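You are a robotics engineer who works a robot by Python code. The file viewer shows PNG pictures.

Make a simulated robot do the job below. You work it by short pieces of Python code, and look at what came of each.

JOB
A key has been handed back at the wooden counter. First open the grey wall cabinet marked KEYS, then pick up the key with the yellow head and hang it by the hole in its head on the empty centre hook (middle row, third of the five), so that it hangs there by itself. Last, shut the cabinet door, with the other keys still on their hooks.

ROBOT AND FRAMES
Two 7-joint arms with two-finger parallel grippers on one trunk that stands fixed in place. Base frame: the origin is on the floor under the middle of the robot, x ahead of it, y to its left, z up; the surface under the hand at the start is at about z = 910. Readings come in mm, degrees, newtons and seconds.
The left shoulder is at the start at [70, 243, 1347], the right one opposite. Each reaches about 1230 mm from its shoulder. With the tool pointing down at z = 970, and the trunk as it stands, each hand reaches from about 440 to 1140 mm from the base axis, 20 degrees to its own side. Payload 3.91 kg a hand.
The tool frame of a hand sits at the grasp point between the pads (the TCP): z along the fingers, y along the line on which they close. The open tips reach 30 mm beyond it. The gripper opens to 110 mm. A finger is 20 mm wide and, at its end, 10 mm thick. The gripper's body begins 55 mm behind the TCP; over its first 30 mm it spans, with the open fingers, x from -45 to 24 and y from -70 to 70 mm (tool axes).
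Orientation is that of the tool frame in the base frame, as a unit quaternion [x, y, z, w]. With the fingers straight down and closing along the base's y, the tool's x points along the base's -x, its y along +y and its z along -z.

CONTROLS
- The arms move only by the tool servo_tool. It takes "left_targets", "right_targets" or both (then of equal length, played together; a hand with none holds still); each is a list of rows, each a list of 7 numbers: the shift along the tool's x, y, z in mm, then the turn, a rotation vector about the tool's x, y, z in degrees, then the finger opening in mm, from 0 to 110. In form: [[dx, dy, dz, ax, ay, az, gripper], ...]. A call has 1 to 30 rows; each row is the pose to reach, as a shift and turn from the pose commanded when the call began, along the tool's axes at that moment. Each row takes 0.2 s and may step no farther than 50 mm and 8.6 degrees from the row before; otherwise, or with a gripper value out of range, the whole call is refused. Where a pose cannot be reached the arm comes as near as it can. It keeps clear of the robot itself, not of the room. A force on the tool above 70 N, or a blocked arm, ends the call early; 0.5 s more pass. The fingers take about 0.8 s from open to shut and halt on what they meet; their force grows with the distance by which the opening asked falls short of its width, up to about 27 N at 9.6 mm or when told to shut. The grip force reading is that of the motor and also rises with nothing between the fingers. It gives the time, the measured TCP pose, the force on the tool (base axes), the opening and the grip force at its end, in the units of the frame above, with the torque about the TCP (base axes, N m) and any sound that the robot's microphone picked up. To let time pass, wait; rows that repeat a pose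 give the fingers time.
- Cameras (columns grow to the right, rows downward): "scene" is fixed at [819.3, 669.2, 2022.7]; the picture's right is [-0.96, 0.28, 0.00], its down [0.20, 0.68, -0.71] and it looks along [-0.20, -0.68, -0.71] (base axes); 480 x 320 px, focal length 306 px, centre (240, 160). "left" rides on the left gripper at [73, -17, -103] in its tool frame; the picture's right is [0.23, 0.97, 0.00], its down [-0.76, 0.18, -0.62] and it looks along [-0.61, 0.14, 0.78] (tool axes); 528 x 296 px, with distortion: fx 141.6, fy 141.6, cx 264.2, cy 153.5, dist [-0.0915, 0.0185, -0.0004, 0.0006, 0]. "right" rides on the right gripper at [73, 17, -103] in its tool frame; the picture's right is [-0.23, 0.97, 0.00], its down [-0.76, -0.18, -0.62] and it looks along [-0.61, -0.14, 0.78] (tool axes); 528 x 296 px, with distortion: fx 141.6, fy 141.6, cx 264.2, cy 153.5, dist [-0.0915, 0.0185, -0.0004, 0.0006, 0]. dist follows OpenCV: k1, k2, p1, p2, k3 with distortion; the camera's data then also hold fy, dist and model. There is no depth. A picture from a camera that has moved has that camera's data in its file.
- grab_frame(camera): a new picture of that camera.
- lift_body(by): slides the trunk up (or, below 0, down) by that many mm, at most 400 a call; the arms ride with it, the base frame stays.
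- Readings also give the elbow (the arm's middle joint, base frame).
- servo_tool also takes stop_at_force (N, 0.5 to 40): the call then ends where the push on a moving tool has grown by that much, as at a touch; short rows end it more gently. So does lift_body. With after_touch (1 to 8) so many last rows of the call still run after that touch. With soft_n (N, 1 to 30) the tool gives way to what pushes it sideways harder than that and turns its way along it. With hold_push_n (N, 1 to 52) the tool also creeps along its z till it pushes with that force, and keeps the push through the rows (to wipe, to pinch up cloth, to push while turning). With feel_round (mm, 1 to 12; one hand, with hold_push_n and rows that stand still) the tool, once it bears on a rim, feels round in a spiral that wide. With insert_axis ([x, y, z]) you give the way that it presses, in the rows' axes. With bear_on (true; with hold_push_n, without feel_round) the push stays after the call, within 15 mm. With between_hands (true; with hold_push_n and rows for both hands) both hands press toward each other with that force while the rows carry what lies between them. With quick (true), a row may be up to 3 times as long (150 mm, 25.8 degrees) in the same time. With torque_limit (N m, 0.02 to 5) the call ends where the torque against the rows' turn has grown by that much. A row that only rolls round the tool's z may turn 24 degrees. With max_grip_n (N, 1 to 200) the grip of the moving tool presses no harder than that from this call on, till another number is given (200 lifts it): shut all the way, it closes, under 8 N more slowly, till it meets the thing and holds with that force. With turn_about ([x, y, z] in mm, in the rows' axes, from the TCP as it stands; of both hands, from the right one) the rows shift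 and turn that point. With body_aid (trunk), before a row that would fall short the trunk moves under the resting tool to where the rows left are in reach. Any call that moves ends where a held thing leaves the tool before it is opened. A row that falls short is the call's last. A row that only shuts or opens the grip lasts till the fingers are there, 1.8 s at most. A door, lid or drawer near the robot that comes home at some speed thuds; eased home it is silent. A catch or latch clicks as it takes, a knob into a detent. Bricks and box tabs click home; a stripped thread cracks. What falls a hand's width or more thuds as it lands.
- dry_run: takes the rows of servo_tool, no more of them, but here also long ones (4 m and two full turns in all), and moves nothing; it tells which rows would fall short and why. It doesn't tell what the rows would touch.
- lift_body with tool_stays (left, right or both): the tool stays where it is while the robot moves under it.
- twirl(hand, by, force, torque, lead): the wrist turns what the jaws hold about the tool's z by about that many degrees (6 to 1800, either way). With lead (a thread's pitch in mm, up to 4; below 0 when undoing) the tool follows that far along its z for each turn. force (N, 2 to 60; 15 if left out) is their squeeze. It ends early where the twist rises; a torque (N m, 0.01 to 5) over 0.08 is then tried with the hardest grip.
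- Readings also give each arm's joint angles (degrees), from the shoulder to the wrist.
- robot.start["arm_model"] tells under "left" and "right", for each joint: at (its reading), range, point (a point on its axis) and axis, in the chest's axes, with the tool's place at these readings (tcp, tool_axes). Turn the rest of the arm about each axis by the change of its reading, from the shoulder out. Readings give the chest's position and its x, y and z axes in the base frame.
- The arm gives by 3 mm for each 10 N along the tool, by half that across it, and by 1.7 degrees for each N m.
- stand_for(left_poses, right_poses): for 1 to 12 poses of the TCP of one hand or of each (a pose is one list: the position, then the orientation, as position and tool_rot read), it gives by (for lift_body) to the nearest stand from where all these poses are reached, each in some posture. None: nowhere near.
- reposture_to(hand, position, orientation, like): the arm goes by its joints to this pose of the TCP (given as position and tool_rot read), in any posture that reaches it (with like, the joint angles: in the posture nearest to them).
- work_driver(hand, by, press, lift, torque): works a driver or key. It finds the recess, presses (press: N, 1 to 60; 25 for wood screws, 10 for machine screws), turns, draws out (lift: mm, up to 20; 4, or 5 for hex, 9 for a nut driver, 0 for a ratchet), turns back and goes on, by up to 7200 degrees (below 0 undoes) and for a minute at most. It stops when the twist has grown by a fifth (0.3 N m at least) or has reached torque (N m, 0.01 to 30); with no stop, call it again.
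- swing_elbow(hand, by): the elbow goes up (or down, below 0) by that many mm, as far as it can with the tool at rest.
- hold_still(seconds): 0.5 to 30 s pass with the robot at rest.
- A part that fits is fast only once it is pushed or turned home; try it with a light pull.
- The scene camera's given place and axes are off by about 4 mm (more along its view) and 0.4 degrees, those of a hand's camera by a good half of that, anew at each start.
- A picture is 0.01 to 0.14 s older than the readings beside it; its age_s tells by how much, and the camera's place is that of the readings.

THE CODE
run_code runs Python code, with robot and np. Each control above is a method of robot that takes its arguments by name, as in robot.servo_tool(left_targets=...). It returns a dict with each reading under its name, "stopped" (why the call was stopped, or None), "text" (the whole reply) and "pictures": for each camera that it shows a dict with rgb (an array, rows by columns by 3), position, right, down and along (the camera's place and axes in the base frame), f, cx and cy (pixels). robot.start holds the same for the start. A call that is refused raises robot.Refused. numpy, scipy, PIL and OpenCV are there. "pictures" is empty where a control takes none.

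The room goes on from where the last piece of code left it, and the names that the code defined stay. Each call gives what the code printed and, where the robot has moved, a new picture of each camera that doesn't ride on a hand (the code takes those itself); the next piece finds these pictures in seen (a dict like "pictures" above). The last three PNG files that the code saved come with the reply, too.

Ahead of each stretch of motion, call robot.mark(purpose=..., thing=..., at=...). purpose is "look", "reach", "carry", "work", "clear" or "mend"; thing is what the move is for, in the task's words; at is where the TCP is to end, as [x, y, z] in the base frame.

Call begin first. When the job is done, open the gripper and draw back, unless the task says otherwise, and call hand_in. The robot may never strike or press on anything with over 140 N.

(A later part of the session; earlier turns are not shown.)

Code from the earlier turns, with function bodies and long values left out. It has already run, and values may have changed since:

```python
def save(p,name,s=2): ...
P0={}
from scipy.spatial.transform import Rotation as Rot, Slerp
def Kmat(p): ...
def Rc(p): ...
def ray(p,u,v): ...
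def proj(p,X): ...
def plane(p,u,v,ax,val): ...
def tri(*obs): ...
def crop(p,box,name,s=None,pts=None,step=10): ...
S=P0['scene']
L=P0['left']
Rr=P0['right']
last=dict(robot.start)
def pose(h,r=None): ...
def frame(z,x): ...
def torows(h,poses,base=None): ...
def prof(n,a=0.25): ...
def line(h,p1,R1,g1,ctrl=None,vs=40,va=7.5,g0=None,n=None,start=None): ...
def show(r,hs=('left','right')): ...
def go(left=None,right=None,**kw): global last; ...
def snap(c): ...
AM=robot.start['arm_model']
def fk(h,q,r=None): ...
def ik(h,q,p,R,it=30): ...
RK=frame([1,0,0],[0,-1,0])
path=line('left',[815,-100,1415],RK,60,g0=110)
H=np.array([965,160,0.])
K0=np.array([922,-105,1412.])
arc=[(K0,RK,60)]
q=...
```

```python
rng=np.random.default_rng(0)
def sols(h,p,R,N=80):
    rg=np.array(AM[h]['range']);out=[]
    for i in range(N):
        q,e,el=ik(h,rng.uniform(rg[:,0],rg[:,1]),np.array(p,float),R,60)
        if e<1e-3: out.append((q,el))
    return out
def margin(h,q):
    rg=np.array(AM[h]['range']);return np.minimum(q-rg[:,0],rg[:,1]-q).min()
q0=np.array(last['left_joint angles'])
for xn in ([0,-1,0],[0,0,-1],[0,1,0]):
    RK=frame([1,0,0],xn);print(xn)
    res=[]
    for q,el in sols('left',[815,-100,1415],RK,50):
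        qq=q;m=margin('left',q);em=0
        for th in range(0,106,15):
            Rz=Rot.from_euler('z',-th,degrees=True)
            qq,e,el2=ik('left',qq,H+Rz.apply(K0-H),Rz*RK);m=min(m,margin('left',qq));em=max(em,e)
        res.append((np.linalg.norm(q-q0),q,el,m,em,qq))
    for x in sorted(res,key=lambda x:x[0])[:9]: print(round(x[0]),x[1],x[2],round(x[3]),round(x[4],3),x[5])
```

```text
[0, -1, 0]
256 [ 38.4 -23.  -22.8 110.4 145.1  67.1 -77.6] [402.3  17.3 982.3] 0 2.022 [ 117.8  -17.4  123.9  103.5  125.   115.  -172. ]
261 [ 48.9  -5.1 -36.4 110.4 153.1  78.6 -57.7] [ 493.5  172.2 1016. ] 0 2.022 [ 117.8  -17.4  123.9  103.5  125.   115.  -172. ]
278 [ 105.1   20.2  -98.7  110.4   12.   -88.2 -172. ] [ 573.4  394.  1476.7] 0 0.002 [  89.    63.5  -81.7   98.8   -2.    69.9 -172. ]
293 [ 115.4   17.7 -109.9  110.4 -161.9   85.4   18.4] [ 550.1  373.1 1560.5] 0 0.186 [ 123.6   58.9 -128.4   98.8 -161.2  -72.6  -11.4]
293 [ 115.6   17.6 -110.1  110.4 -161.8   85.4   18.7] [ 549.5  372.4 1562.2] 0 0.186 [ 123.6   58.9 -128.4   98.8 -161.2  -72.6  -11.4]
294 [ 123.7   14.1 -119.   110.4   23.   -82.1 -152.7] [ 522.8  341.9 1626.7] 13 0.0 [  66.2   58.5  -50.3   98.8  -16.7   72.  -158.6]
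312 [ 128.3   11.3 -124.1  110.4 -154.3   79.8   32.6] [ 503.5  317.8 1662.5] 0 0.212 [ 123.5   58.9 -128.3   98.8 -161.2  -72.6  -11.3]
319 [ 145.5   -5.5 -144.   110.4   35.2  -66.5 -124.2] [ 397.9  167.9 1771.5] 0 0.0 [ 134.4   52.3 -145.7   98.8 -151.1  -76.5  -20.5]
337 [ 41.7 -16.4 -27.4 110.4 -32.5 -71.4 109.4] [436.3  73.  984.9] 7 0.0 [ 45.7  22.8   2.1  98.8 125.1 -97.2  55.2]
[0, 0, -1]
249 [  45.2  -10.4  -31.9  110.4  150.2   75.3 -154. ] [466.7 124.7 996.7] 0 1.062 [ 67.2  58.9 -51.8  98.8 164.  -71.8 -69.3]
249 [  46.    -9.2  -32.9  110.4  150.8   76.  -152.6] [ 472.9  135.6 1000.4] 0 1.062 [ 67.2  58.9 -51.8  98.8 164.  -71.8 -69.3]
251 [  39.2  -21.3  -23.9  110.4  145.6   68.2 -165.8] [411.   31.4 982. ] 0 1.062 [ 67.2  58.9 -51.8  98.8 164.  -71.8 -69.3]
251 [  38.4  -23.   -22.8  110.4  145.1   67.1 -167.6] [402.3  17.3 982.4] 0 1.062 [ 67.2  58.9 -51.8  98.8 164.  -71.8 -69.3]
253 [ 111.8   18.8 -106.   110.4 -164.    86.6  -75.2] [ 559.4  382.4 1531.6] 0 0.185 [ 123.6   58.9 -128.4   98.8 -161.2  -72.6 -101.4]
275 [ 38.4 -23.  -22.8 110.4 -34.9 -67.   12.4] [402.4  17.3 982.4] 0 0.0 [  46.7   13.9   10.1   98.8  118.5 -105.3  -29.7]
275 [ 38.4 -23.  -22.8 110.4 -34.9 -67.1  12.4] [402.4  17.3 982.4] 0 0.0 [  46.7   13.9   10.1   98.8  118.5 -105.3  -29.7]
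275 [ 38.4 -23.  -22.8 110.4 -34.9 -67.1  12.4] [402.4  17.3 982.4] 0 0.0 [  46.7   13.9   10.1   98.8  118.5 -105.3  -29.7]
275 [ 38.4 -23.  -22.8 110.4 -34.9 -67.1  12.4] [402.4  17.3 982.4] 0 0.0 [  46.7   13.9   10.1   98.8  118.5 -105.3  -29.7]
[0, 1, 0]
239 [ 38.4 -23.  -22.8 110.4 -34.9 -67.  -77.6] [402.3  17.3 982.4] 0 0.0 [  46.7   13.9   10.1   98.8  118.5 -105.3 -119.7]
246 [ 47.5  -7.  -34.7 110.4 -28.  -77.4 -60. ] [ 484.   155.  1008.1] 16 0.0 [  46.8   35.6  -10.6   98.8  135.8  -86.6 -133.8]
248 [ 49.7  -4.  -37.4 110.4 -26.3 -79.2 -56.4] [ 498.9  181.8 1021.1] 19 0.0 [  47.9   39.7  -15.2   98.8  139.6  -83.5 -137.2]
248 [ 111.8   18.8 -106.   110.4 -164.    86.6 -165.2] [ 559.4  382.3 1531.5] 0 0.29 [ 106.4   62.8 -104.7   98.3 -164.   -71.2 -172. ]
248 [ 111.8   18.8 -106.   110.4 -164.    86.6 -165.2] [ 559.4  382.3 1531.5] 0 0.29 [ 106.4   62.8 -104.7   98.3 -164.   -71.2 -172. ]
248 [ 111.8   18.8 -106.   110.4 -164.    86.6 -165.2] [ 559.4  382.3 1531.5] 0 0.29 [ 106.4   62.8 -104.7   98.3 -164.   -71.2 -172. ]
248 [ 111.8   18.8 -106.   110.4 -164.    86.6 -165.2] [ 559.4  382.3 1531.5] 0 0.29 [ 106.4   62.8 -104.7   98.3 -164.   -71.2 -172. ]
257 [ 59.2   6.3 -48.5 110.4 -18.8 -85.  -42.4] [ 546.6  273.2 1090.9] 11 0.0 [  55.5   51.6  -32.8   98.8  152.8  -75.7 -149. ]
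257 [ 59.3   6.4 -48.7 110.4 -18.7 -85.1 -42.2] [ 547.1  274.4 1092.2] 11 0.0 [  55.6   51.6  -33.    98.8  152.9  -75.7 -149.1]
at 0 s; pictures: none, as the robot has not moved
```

```python
def Rl(yaw): return Rot.from_euler('z',yaw,degrees=True)*frame([1,0,0],[0,1,0])
PRE=np.array([825,-80,1412.])
for seed in ([65,15,-55,110,-15,-70,-35],[75,20,-65,110,-10,-70,-25]):
    q,e,el=ik('left',seed,PRE,Rl(-15));print(q,e,el)
    qq=q
    for th in range(0,96,15):
        Rz=Rot.from_euler('z',-th,degrees=True)
        qq,e,el2=ik('left',qq,H+Rz.apply(K0-H),Rl(-15-th*0.6));print('  ',th,qq,el2)
qL=q
for s in np.linspace(0,1,9):
    t,R,pts,_=fk('left',q0*(1-s)+qL*s);print(s,t,pts[3],pts[5])
# right arm
Rdown=frame([0,0,-1],[-1,0,0]);Rdown2=frame([0,0,-1],[1,0,0])
for Rd,Rh in ((Rdown,frame([1,0,0],[0,0,1])),(Rdown2,frame([1,0,0],[0,0,-1]))):
    print(robot.stand_for(right_poses=[[435,280,940,*Rd.as_quat()],[990,10,1450,*Rh.as_quat()]])['text'])
q=last['right_joint angles']
pth=line('right',[435,280,945],Rdown,50)
for p,R,g in pth:
    q,e,el=ik('right',q,p,R)
print(q,e,el)
```

```text
[ 63.8  17.5 -52.5 113.   -1.8 -71.5 -37. ] 7.930520505731214e-05 [ 550.4  376.  1135.2]
   0 [ 66.8  13.6 -52.8  98.6  -1.7 -62.  -37.2] [ 568.   339.8 1157.2]
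   15 [ 64.7  19.5 -52.  109.2   6.5 -59.6 -39.8] [ 549.1  394.8 1145.3]
   30 [ 63.1  27.1 -50.6 118.1  16.5 -54.7 -42.3] [ 521.5  462.5 1144.2]
   45 [ 62.3  36.7 -49.1 124.4  28.9 -46.  -45.7] [ 479.4  542.8 1158.7]
   60 [ 63.4  48.8 -50.1 127.3  45.8 -32.5 -53.3] [ 418.4  629.7 1199. ]
   75 [ 75.9  62.9 -65.3 125.9  83.9 -13.6 -82.2] [ 341.6  707.8 1294.2]
   90 [  89.2   70.2  -81.3  120.4  164.   -19.8 -159.1] [ 287.6  738.2 1349. ]
[ 72.9  22.9 -63.2 113.    1.  -71.6 -25.6] 6.396598558520704e-05 [ 563.2  421.3 1212.2]
   0 [ 74.8  18.4 -63.6  98.6   0.9 -62.1 -26. ] [ 579.5  380.6 1225.6]
   15 [ 73.4  24.7 -62.9 109.2   6.9 -58.4 -27.9] [ 558.7  437.3 1218.4]
   30 [ 72.4  32.5 -61.8 118.1  14.4 -51.9 -29.8] [ 526.6  504.5 1219.9]
   45 [ 72.2  42.1 -61.2 124.4  23.9 -41.5 -32.7] [ 478.   580.2 1234.3]
   60 [ 74.8  53.4 -64.  127.3  37.4 -26.3 -39.3] [ 410.9  656.2 1271.1]
   75 [100.7  64.9 -94.3 125.9  67.   -2.  -60.2] [ 328.7  715.8 1392.7]
   90 [ 142.8   59.  -147.   120.4   54.2   29.8  -40.7] [ 273.3  695.2 1563.1]
0.0 [ 447.4  294.2 1582.6] [  83.4  634.9 1719.7] [ 446.3  294.4 1772.6]
0.125 [ 490.6  339.6 1582.4] [  51.4  714.3 1611.7] [ 448.   437.2 1739.7]
0.25 [ 546.2  383.4 1588.2] [  56.4  764.7 1489. ] [ 465.5  536.9 1665.8]
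0.375 [ 615.   420.1 1583.3] [ 100.2  782.6 1368.1] [ 508.   576.8 1572.6]
0.5 [ 697.1  426.4 1557.9] [ 177.9  766.8 1265.6] [ 571.1  549.2 1486. ]
0.625 [ 782.8  376.2 1517.5] [ 278.5  718.3 1194.4] [ 637.5  457.6 1426. ]
0.75 [ 848.8  259.7 1476. ] [ 387.   640.8 1162.3] [ 683.7  315.5 1400.4]
0.875 [ 867.4   94.6 1441.8] [ 486.9  539.5 1170.1] [ 688.4  144.4 1402. ]
1.0 [ 825.  -80. 1412.] [ 563.2  421.3 1212.2] [ 641.4  -30.9 1412. ]
by: 0.0
by: 0.0
[  86.7   -5.1 -111.3  108.  -100.1   71.2  -64.6] 5.510925780161483e-05 [ 603.6 -160.6 1302.2]
at 0 s; pictures: scene
```

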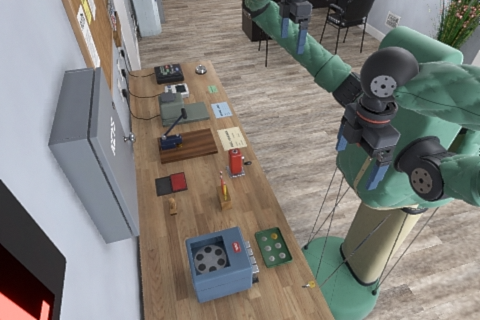

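```python
PRE=np.array([795,-80,1412.])
qL,e,el=ik('left',[65,15,-55,110,-15,-70,-35],PRE,Rl(-12));print(qL,el)
robot.mark(purpose="reach",thing="knob of the cabinet door",at=PRE.tolist())
try:
    r=robot.reposture_to(hand='left',position=PRE.tolist(),orientation=Rl(-12).as_quat().tolist(),like=qL.tolist());last=r
    print(r['text'])
    L1=snap('left');save(L1,'left.png',3)
except robot.Refused as ex: print(ex)
```

```text
[ 63.   16.5 -52.7 116.4  -4.9 -77.6 -36.8] [ 549.4  366.8 1127.4]
clock: 10.2
left_position: [794.1, -80.5, 1411.5]
left_tool_rot: [0.551, 0.444, 0.444, 0.55]
left_force: [0.2, 1.0, -0.1]
left_moment: [-0.02, -0.01, -0.01]
left_gripper_width: 109.7
left_grasp_force: 0.0
left_joint angles: [104.9, 27.3, -97.7, 118.0, 9.4, -77.1, 7.0]
left_elbow: [554.6, 459.5, 1469.6]
right_position: [405.6, -184.2, 1640.3]
right_tool_rot: [-0.001, 1.0, 0.0, 0.0]
right_force: [0.3, -0.7, -0.2]
right_moment: [0.01, 0.0, 0.01]
right_gripper_width: 109.9
right_grasp_force: 0.1
right_joint angles: [128.4, 48.1, -68.0, 119.8, -38.0, 114.9, -90.6]
right_elbow: [362.9, -620.1, 1598.9]
trunk travel left (down, up): [-792.0, 148.0]
chest position: [11.5, -1.0, 1345.9]
chest axes: [[1.0, 0.0, -0.0086], [0.0, 1.0, 0.0016], [0.0086, -0.0016, 1.0]]
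at 10 s; pictures: scene, left.png
```

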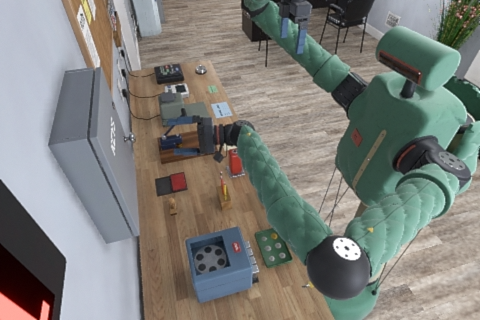

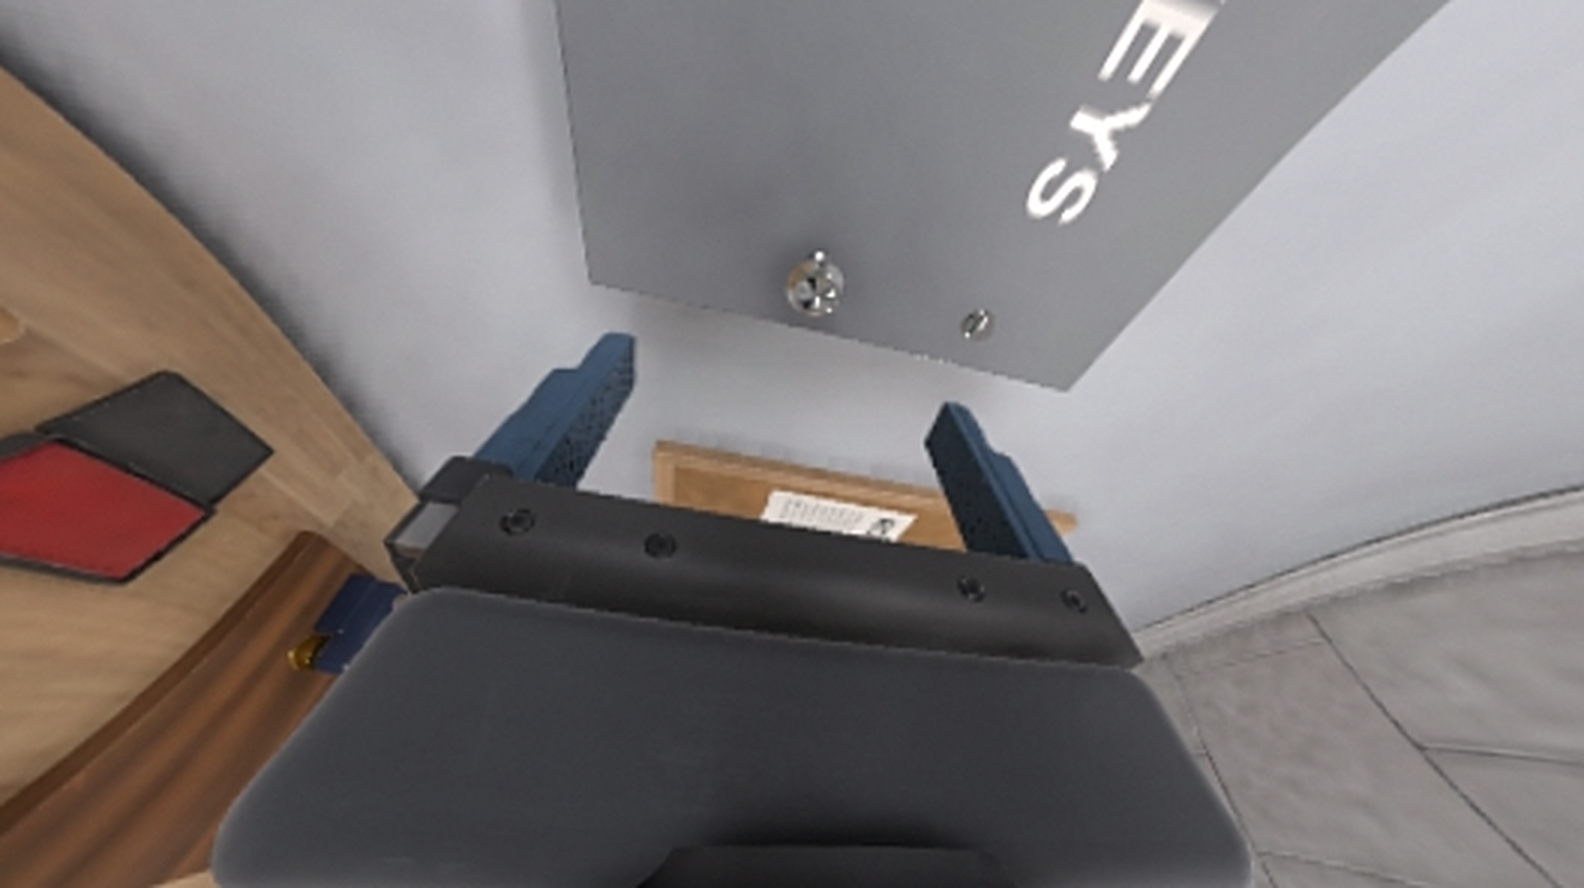

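```python
crop(L1,(250,75,295,115),'a.png')
print('knob',tri((S,131.8,137),(L1,271.3,95.2)))
print('lock',tri((S,113,105),(L1,325.3,107.5)))
print('TR',tri((S,100.3,66.3),(L1,355.5,130.3)),tri((S,100.3,66.3),(L1,355.5,130.3),(L,48.5,284.5)))
for xd in (955,960,965):
    print(xd,[plane(L1,*uv,0,xd) for uv in [(355.5,130.3),(196.3,93.7),(325.3,107.5),(482,0),(184.5,0)]])
print(proj(S,[pose('left')[0]+pose('left')[1].apply([0,s*60,30]) for s in (1,-1)]))
crop(seen['scene'],(150,105,230,170),'b.png',pts=proj(S,[pose('left')[0]+pose('left')[1].apply([a,s*55,30]) for s in (1,-1) for a in (-10,10)]))
```

```text
knob (array([ 934.8, -101. , 1420.6]), [2.0, 2.0])
lock (array([ 957.7, -110.2, 1533.3]), [0.9, 0.9])
TR (array([ 961. , -144.4, 1632.9]), [1.7, 1.7]) (array([ 960.5, -146.3, 1633.1]), [3.0, 1.5, 2.8])
955 [array([ 955. , -142.1, 1629.3]), array([ 955. , -143. , 1285.2]), array([ 955. , -109.6, 1532.7]), array([ 955. ,   61.4, 1629.4]), array([ 955. ,  -12.2, 1284.2])]
960 [array([ 960. , -145.2, 1634.1]), array([ 960. , -146.2, 1283. ]), array([ 960. , -112.1, 1535.4]), array([ 960. ,   62.4, 1634.1]), array([ 960. ,  -12.7, 1281.9])]
965 [array([ 965. , -148.4, 1638.9]), array([ 965. , -149.3, 1280.8]), array([ 965. , -114.6, 1538.2]), array([ 965. ,   63.4, 1638.9]), array([ 965. ,  -13.2, 1279.7])]
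[[166.7 119.2]
 [173.1 149.2]]
at 10 s; pictures: a.png, b.png
```

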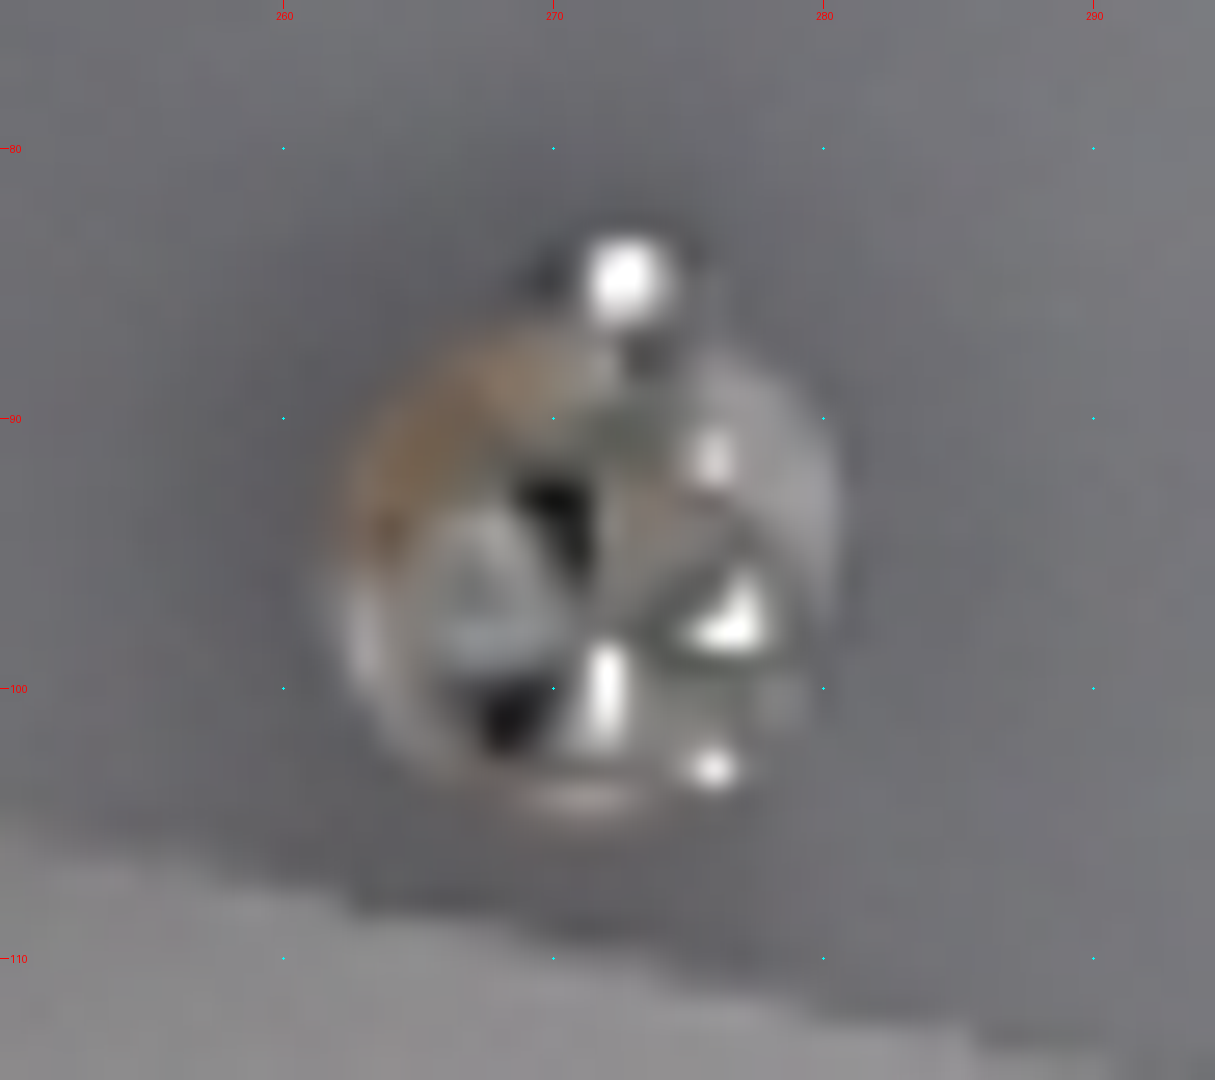

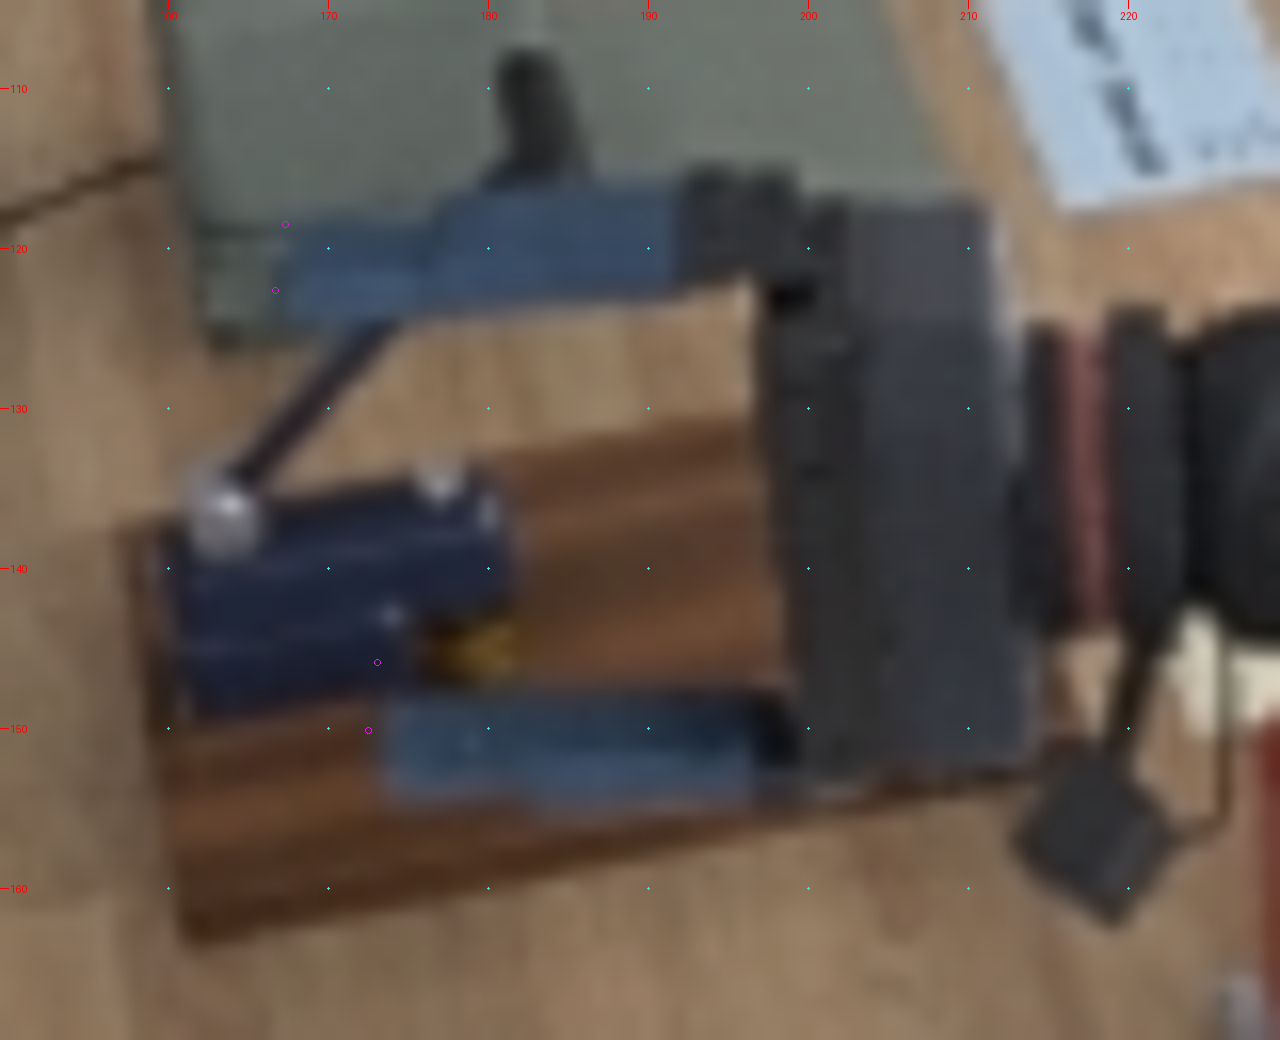

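```python
KN=tri((S,131.3,135.5),(L1,271.0,95.7))[0];print(KN)
print([plane(S,u-.5,v-1.5,0,960) for u,v in [(100.3,66.3),(96.5,136.5),(139,235)]])
H=np.array([968,152,0.])
def doorpose(th,g=0):
    R=Rl(-10-th*0.33);k=H+Rot.from_euler('z',-th,degrees=True).apply(KN-H)
    return (k-R.apply([0,0,18]),R,g)
p,R,_=doorpose(0)
path=line('left',p,R,52,g0=110,vs=28,ctrl=[p-R.apply([0,0,55])])
print(robot.dry_run(left_targets=torows('left',path+[doorpose(t) for t in range(10,101,10)]))['text'])
robot.mark(purpose="reach",thing="knob of the cabinet door",at=p.tolist())
r=go(left=path);show(r,['left'])
L2=snap('left');crop(L2,(200,70,340,180),'a.png',pts=proj(L2,[KN]))
```

```text
[ 936.2 -104.2 1421.8]
[array([ 960. , -130.9, 1642.2]), array([ 960. ,  152.9, 1637.6]), array([ 960. ,  153.7, 1284.4])]
every row is in reach
t 12.5 stopped None chest [13.0, -2.4, 1346.6]
left {'position': [918.2, -100.7, 1423.0], 'tool_rot': [0.543, 0.453, 0.456, 0.541], 'force': [-0.3, -0.1, 0.6], 'moment': [0.03, -0.04, -0.01], 'gripper_width': 51.7, 'grasp_force': 0.1, 'joint angles': [104.0, 22.1, -98.1, 100.5, 9.6, -67.2, 5.5], 'elbow': [571.7, 412.1, 1467.4]}
at 13 s; pictures: scene, a.png
```

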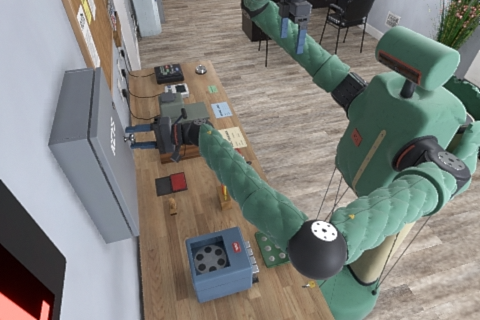

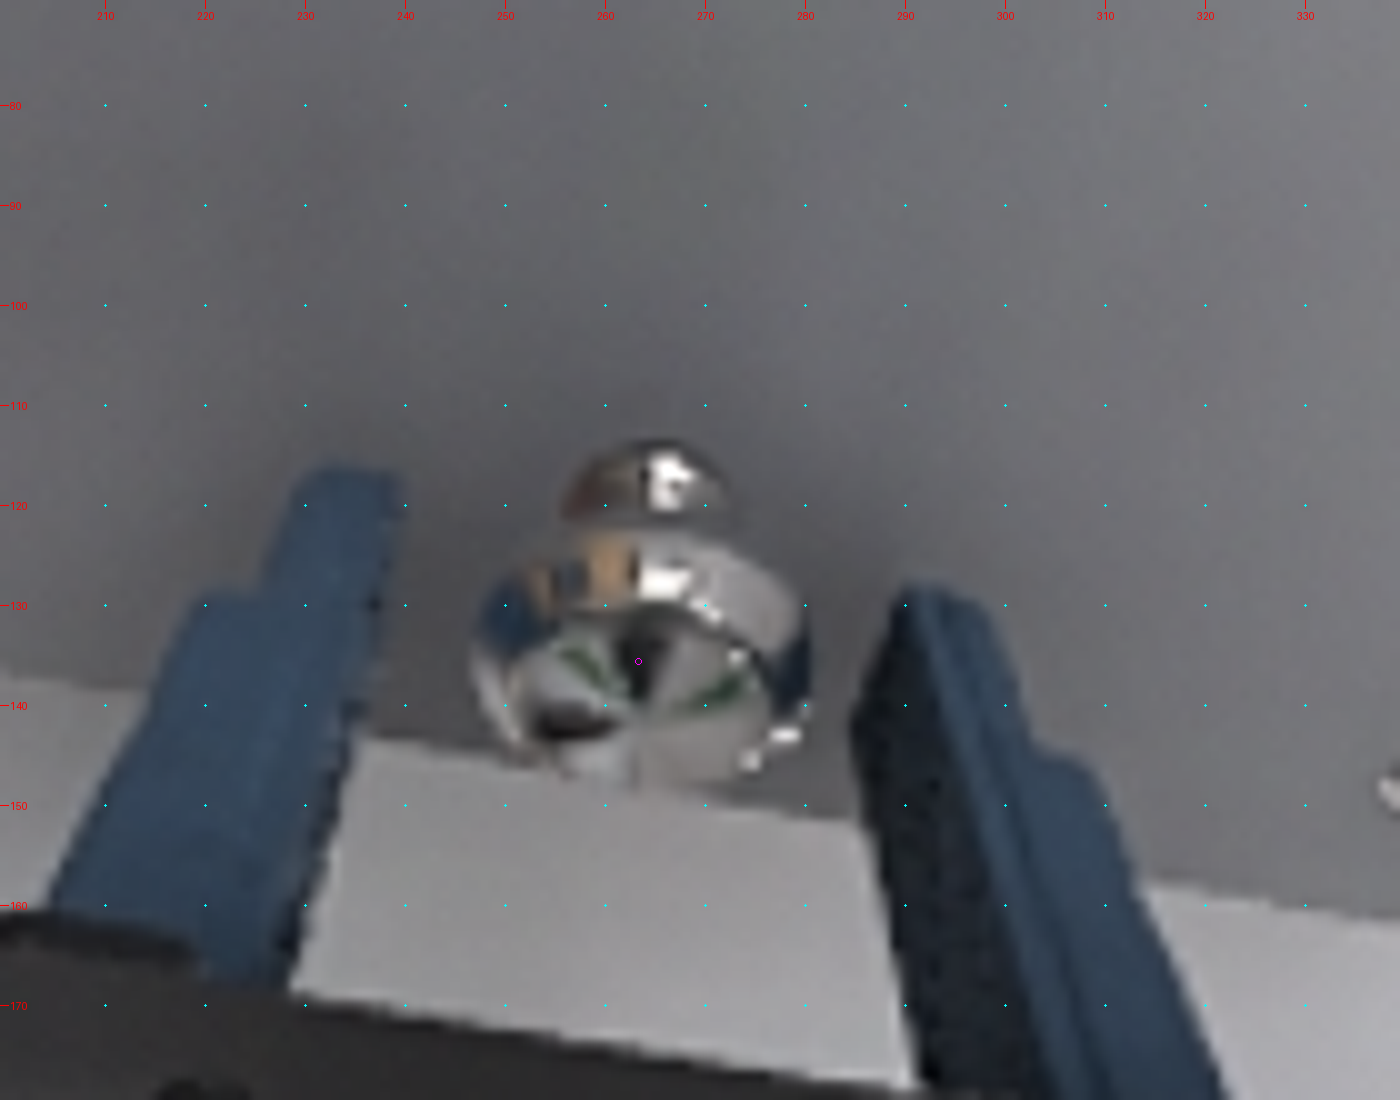

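```python
robot.mark(purpose="work",thing="cabinet door",at=doorpose(92)[0].tolist())
r=robot.servo_tool(left_targets=[[0,0,0,0,0,0,0]]);last=r;show(r,['left'])
assert 25<r['left_gripper_width']<38
L3=snap('left');G0=pose('left')
r=go(left=[doorpose(t) for t in (0.5,1.5,3,5.5,9,13,17,21,25,28,30)]);print(r['text'])
L4=snap('left');crop(L3,(200,70,340,180),'a.png',s=6,pts=proj(L3,[KN]));crop(L4,(200,70,340,180),'b.png',s=6,pts=proj(L3,[KN]))
```

```text
t 13.3 stopped None chest [12.6, -1.1, 1347.1]
left {'position': [918.3, -100.2, 1423.3], 'tool_rot': [0.543, 0.453, 0.456, 0.54], 'force': [-0.2, 1.7, 0.1], 'mean force': [-0.07, 0.55, -0.04], 'moment': [0.02, 0.01, -0.02], 'gripper_width': 33.3, 'grasp_force': 27.2, 'joint angles': [104.1, 22.0, -98.1, 100.5, 9.8, -67.2, 5.3], 'elbow': [571.7, 412.1, 1467.4]}
clock: 15.9
left_position: [795.6, -52.6, 1424.6]
left_tool_rot: [0.579, 0.406, 0.405, 0.58]
left_force: [-1.2, -3.3, 4.1]
left_moment: [0.2, 0.1, -0.24]
left_gripper_width: 33.4
left_grasp_force: 27.1
left_joint angles: [105.6, 33.3, -97.6, 119.8, 8.8, -65.2, 6.3]
left_elbow: [527.0, 509.8, 1466.3]
right_position: [405.3, -184.0, 1640.4]
right_tool_rot: [-0.001, 1.0, 0.0, 0.0]
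right_force: [0.2, 0.1, 0.1]
right_moment: [-0.01, -0.01, 0.01]
right_gripper_width: 109.9
right_grasp_force: 0.0
right_joint angles: [128.3, 48.0, -68.0, 119.8, -38.1, 114.9, -90.7]
right_elbow: [367.7, -620.6, 1599.4]
left joints allow a turn about the tool's z of: [230.0, -250.0]
trunk travel left (down, up): [-792.0, 148.0]
chest position: [11.5, -1.3, 1346.2]
chest axes: [[1.0, -0.0002, -0.0077], [0.0002, 1.0, 0.0015], [0.0077, -0.0015, 1.0]]
at 16 s; pictures: scene, a.png, b.png
```

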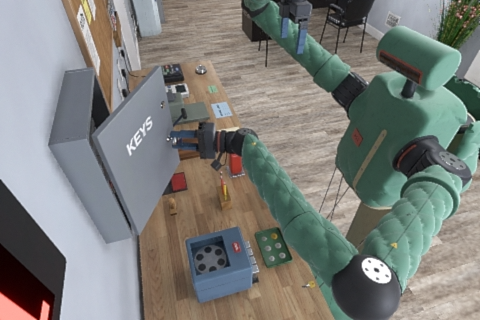

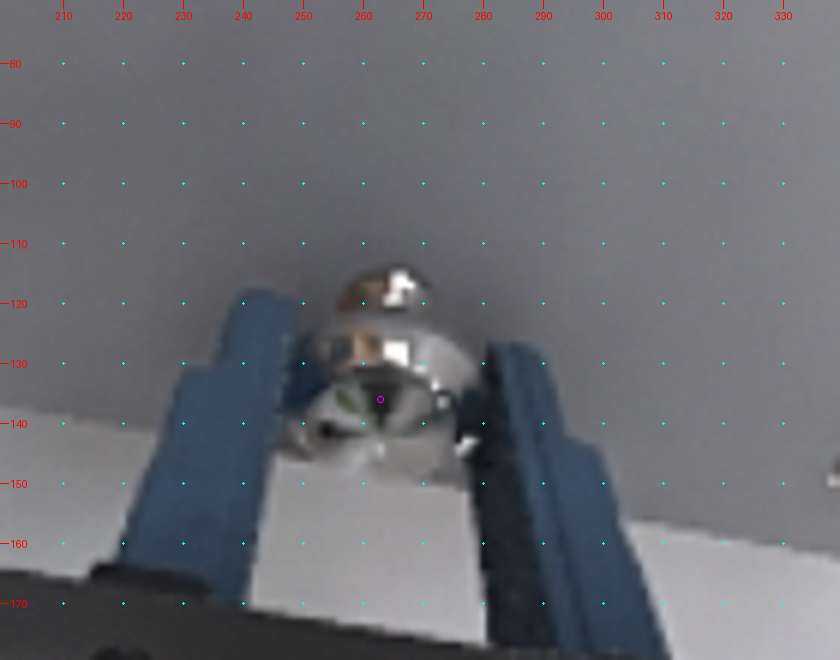

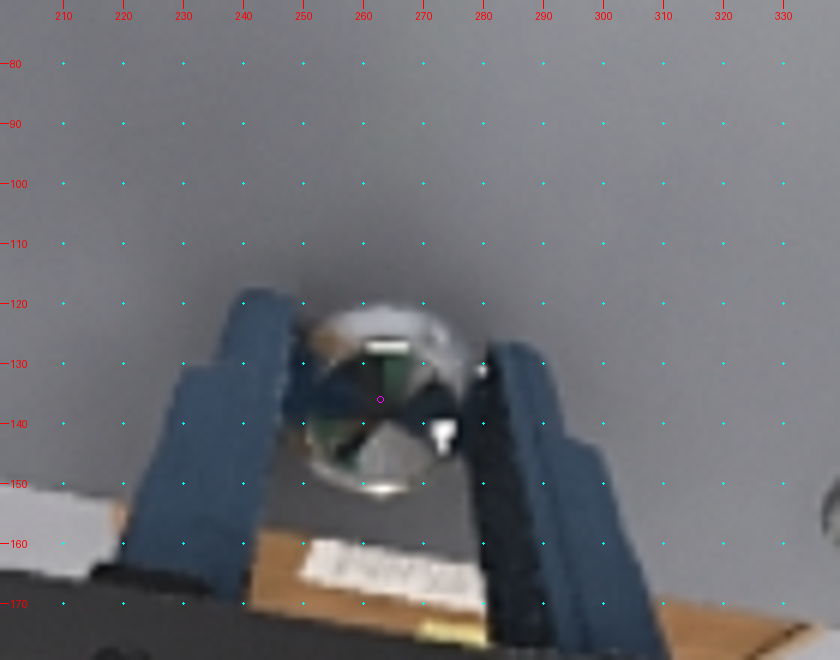

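```python
KN[2]=1424.8
r=go(left=[doorpose(t) for t in (31.5,35,40,45,50,55,60,63.5,65)]);show(r,['left'])
print(doorpose(65)[0])
F=np.array(r['left_force'])
if np.linalg.norm(F)<15 and not r['stopped']:
    r=go(left=[doorpose(t) for t in (66.5,70,75,80,85,89,92,93)]);show(r,['left']);print(doorpose(93)[0])
L5=snap('left');save(L5,'left.png',2)
```

```text
t 18.1 stopped None chest [6.2, -0.6, 1346.1]
left {'position': [703.4, 83.5, 1424.8], 'tool_rot': [0.618, 0.343, 0.344, 0.619], 'force': [-9.4, -3.1, 12.2], 'moment': [-0.03, -0.05, -0.25], 'gripper_width': 33.3, 'grasp_force': 27.3, 'joint angles': [107.1, 55.2, -98.2, 134.1, 8.3, -46.2, 3.6], 'elbow': [397.8, 665.3, 1441.6]}
[ 707.    82.  1424.8]
at 18 s; pictures: scene, left.png
```

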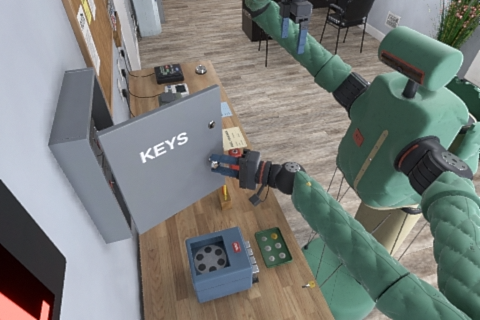

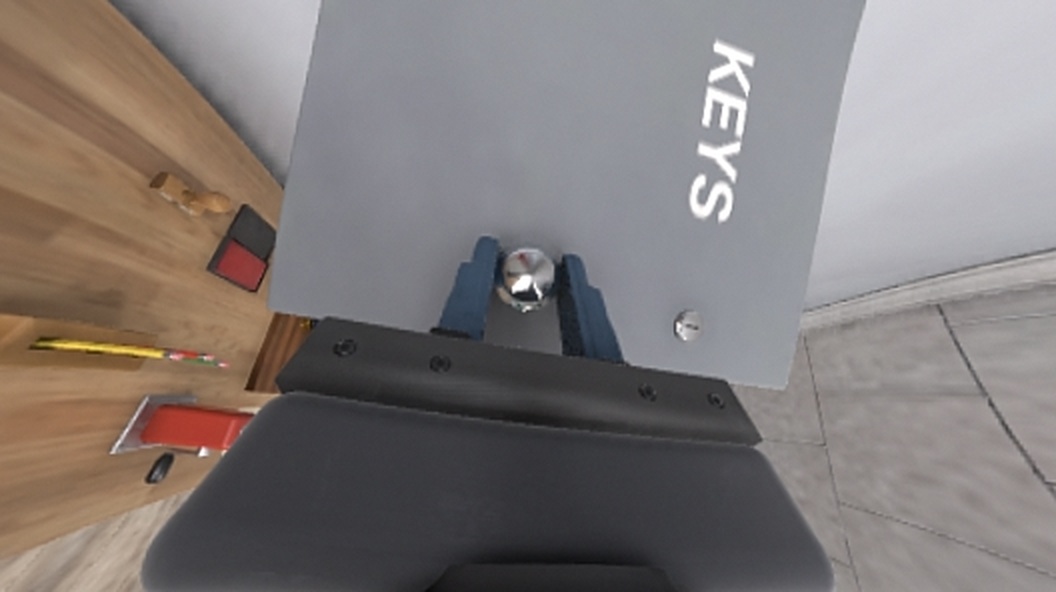

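```python
def knob_of(p,q): return np.array(p)+Rot.from_quat(q).apply([0,0,18])
ks=np.array([knob_of([918.3,-100.2,1423.3],[0.543,0.453,0.456,0.54]),knob_of([795.6,-52.6,1424.6],[0.579,0.406,0.405,0.58]),knob_of(last['left_position'],last['left_tool_rot'])])
A=np.c_[2*ks[:,:2],np.ones(3)];c=np.linalg.solve(A,(ks[:,:2]**2).sum(1));print(ks,c[:2],np.sqrt(c[2]+c[0]**2+c[1]**2))
H=np.array([(c[0]+964)/2,(c[1]+152)/2,0]);print(H)
kc=ks[2]
def dp2(d,off):
    R=Rl(-10-(65+d)*0.33);k=H+Rot.from_euler('z',-d,degrees=True).apply(kc-H)+off
    return (k-R.apply([0,0,18]),R,0)
ds=(1.5,5,10,15,20,24,27,28)
r=go(left=[dp2(d,np.array([-2.3,-0.3,2+d/28])*min(1,(i+1)/2)) for i,d in enumerate(ds)]);show(r,['left']);print(dp2(28,0)[0])
L5=snap('left');save(L5,'left.png',2)
```

```text
[[ 936.  -103.3 1423.3]
 [ 812.5  -58.8 1424.6]
 [ 718.7   74.  1424.8]] [954.4 141. ] 245.04972541449706
[959.2 146.5   0. ]
t 19.9 stopped None chest [8.7, 1.2, 1346.8]
left {'position': [699.7, 208.9, 1423.0], 'tool_rot': [0.642, 0.298, 0.297, 0.641], 'force': [-0.6, -0.8, 2.0], 'moment': [-0.03, -0.07, -0.16], 'gripper_width': 34.0, 'grasp_force': 27.0, 'joint angles': [109.7, 71.8, -101.2, 132.5, 13.0, -20.0, -4.0], 'elbow': [261.8, 743.2, 1409.7]}
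[ 699.1  207.1 1424.8]
at 20 s; pictures: scene, left.png
```

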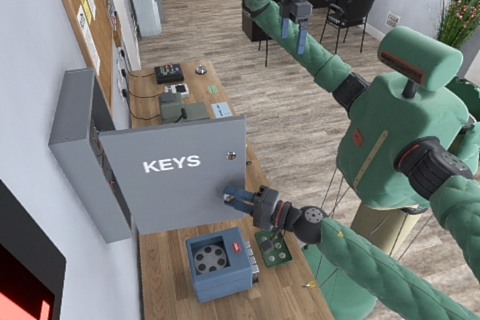

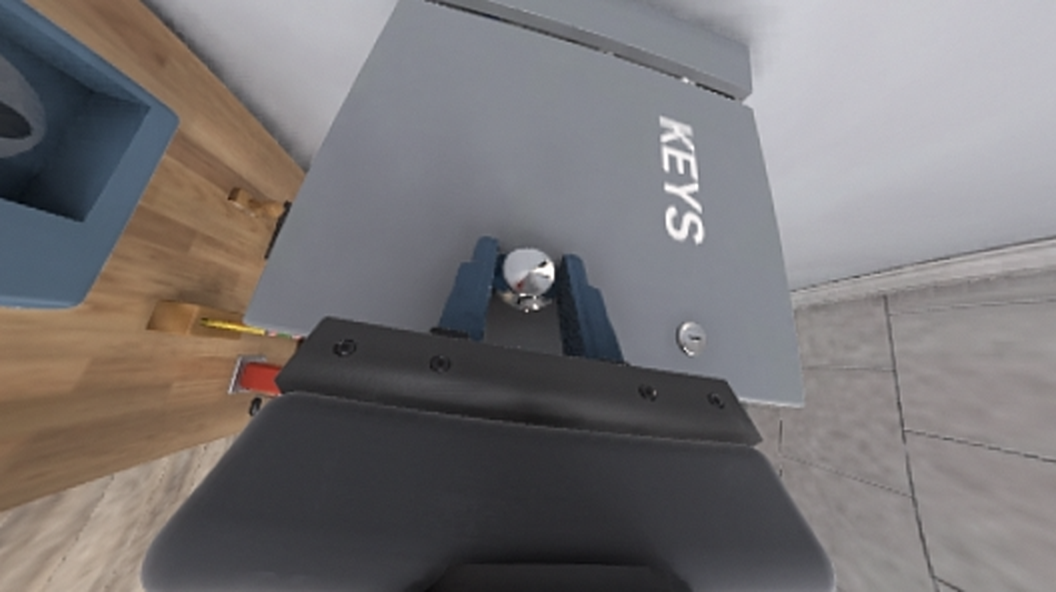

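```python
GOPEN=pose('left')
S1=snap('scene')
crop(S1,(75,95,145,240),'a.png',s=8)
q=last['right_joint angles']
pth=line('right',[437,280,1030],Rdown,50,ctrl=[[410,-150,1250],[430,50,1120]])
pth2=line('right',[437,280,941],Rdown,50,start=pth[-1][:2])
for p,R,g in pth+pth2:
    q,e,el=ik('right',q,p,R)
print(len(pth),q,e,el)
qk=q
Rh=frame([1,0,0],[0,0,1])
for sg in (1,-1):
    q=qk;print(sg)
    for s in np.linspace(0,1,25):
        p=np.array([437,280,1000])*(1-s)**2+2*s*(1-s)*np.array([480,-50,1250])+s*s*np.array([850,0,1450])
        R=Rot.from_euler('y',-90*s,degrees=True)*Rdown*Rot.from_euler('z',sg*180*s,degrees=True)
        q,e,el=ik('right',q,p,R)
        if round(s*24)%4==0: print(p,q,round(e,3),el)
```

```text
30 [  81.9   -3.4 -108.   107.9 -103.5   76.1  -65.8] 1.3970289195863773e-06 [ 601.8 -174.8 1259.7]
1
[ 437.  280. 1000.] [  85.3   -2.8 -104.1  110.2  -99.5   78.7  -65.4] 0.0 [ 606.9 -179.3 1293.5]
[ 460.4  180.6 1081.9] [  92.9    6.4 -102.2  124.8 -107.7   86.1  -29.7] 0.0 [ 612.3 -266.5 1366.6]
[ 502.   102.2 1161.1] [  97.9   15.6  -99.1  133.4 -115.8   94.    -1.4] 0.0 [ 597.8 -352.1 1413.8]
[ 561.8   45.  1237.5] [ 100.    24.2  -95.3  136.2 -126.5   99.4   20.4] 0.0 [ 572.3 -430.3 1432.2]
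[ 639.7    8.9 1311.1] [  99.    30.7  -90.7  133.7 -140.7   99.7   38.7] 0.0 [ 549.3 -485.8 1422.8]
[ 735.8   -6.1 1381.9] [  95.1   33.   -84.9  125.7 -157.2   94.    57.1] 0.0 [ 542.9 -505.1 1392.6]
[ 850.    0. 1450.] [ 111.4   29.7 -103.4  111.9 -164.    78.9   99.2] 0.03 [ 528.8 -478.4 1516.3]
-1
[ 437.  280. 1000.] [  85.3   -2.8 -104.1  110.2  -99.5   78.7  -65.4] 0.0 [ 606.9 -179.3 1293.5]
[ 460.4  180.6 1081.9] [  97.6    5.3 -105.6  124.8 -105.6   81.1  -88.2] 0.0 [ 609.6 -256.1 1408.9]
[ 502.   102.2 1161.1] [ 110.2   12.6 -108.7  133.4 -111.5   81.9 -116.1] 0.0 [ 577.8 -325.8 1521. ]
[ 561.8   45.  1237.5] [ 122.3   18.7 -114.5  136.2 -119.4   80.  -147.1] 0.0 [ 521.7 -382.8 1614. ]
[ 639.7    8.9 1311.1] [ 139.2   16.8 -129.   133.6 -128.9   69.3 -172. ] 0.0 [ 433.3 -370.5 1729.8]
[ 735.8   -6.1 1381.9] [ 157.9   -4.6 -147.   126.  -142.8   50.4 -172. ] 0.237 [ 302.8 -177.8 1833.4]
[ 850.    0. 1450.] [ 163.2  -23.  -147.   117.  -154.4   44.8 -172. ] 0.942 [ 242.9  -11.8 1807.3]
at 20 s; pictures: a.png
```

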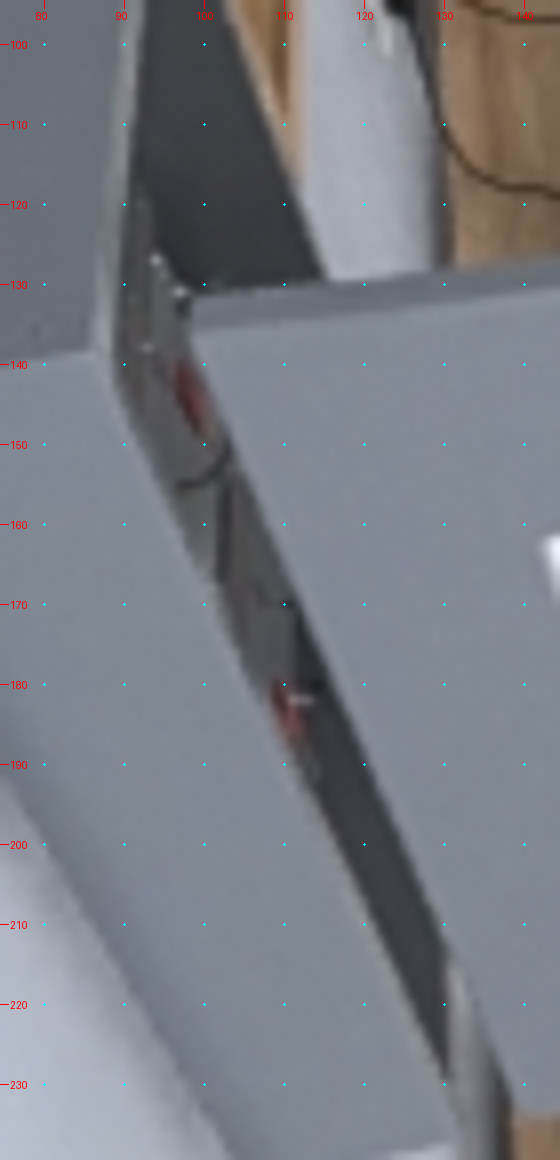

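```python
crop(S1,(88,140,116,168),'a.png',s=30,step=5)
for y in (-50,5):
    print([plane(S1,u-.5,v-1.5,1,y) for u,v in [(96,155),(100,154.3),(102,152.5),(103,149.5)]])
def carry(s):
    p=np.array([437,280,1000])*(1-s)**2+2*s*(1-s)*np.array([480,-50,1250])+s*s*np.array([850,0,1450])
    return p,Rot.from_euler('y',-90*s,degrees=True)*Rdown*Rot.from_euler('z',180*s,degrees=True),0
seq=pth[4::5]+pth2[-1:]+[carry(s) for s in np.linspace(0,1,12)]+[(np.array([995,5,1470]),Rh,0)]
print(robot.dry_run(right_targets=torows('right',seq))['text'])
```

```text
[array([1036.6,  -50. , 1422.8]), array([1025.8,  -50. , 1422.7]), array([1018.8,  -50. , 1427.8]), array([1013.1,  -50. , 1437.9])]
[array([1020. ,    5. , 1468.7]), array([1010. ,    5. , 1468.5]), array([1003.6,    5. , 1473.3]), array([ 998.3,    5. , 1482.6])]
right hand would fall short: row 19, 20 (row 19: joint 7 at its end (1 is at the shoulder); short by 22.0 mm and 101.0 degrees; another posture of the arm reaches the last pose; with body_aid the robot looks for a place from which the rows are in reach)
at 20 s; pictures: scene, a.png
```

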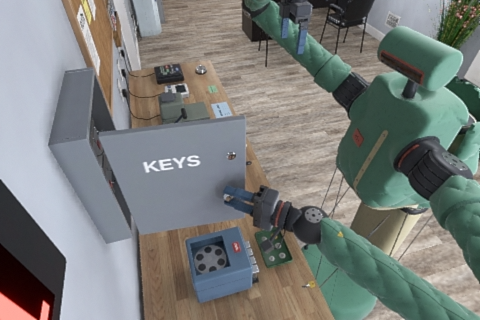

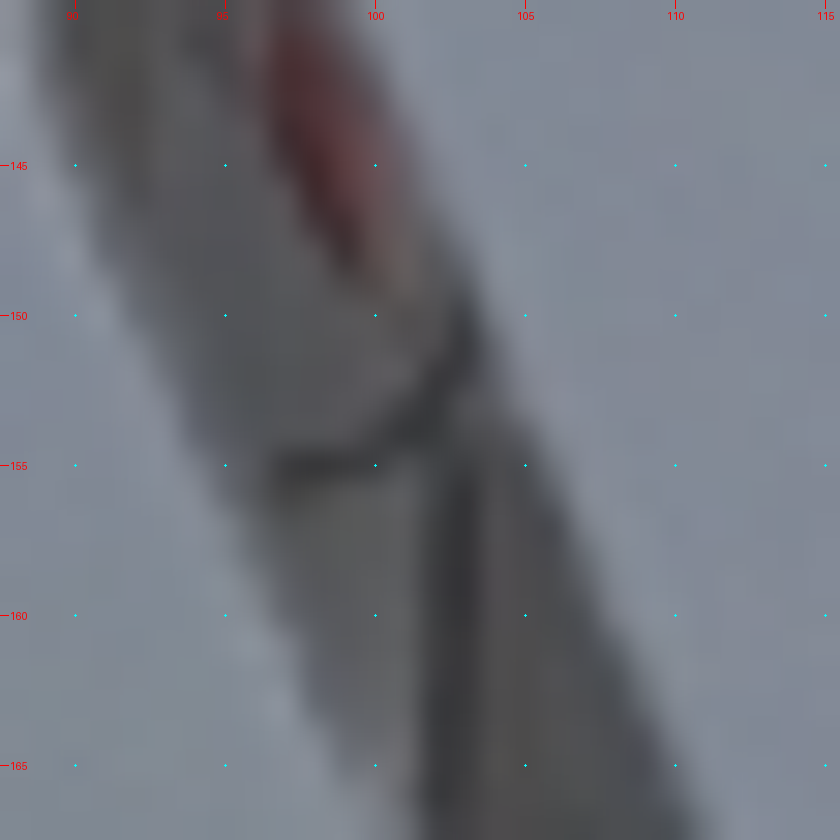

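```python
pth=line('right',[437,280,1000],Rdown,46,g0=110,ctrl=[[410,-150,1280],[437,100,1120]],vs=46)
print(len(pth),robot.dry_run(right_targets=torows('right',pth))['text'])
robot.mark(purpose="reach",thing="key with the yellow head",at=[437,280,941])
r=robot.servo_tool(right_targets=torows('right',pth),left_targets=[[0,0,0,0,0,0,50]]*len(pth));last=r;show(r)
R1=snap('right');save(R1,'right.png',2)
uv=proj(R1,[445,280,910]);u,v=uv.astype(int)
crop(R1,(u-40,v-30,u+40,v+30),'a.png')
```

```text
25 every row is in reach
t 26.1 stopped None chest [10.0, 6.5, 1346.8]
left {'position': [697.9, 208.2, 1422.4], 'tool_rot': [0.639, 0.302, 0.298, 0.641], 'force': [-0.2, 0.6, 0.0], 'moment': [0.01, 0.01, -0.01], 'gripper_width': 50.4, 'grasp_force': 0.0, 'joint angles': [109.6, 71.2, -100.8, 133.0, 12.9, -21.6, -3.6], 'elbow': [269.5, 743.4, 1410.8]}
right {'position': [436.5, 281.1, 1003.1], 'tool_rot': [0.001, 1.0, -0.001, 0.001], 'force': [-1.0, 0.5, 0.2], 'moment': [-0.02, 0.03, -0.01], 'gripper_width': 47.9, 'grasp_force': 0.1, 'joint angles': [90.5, -4.0, -107.1, 111.8, -96.6, 73.9, -63.1], 'elbow': [604.6, -170.3, 1340.6]}
at 26 s; pictures: scene, right.png, a.png
```

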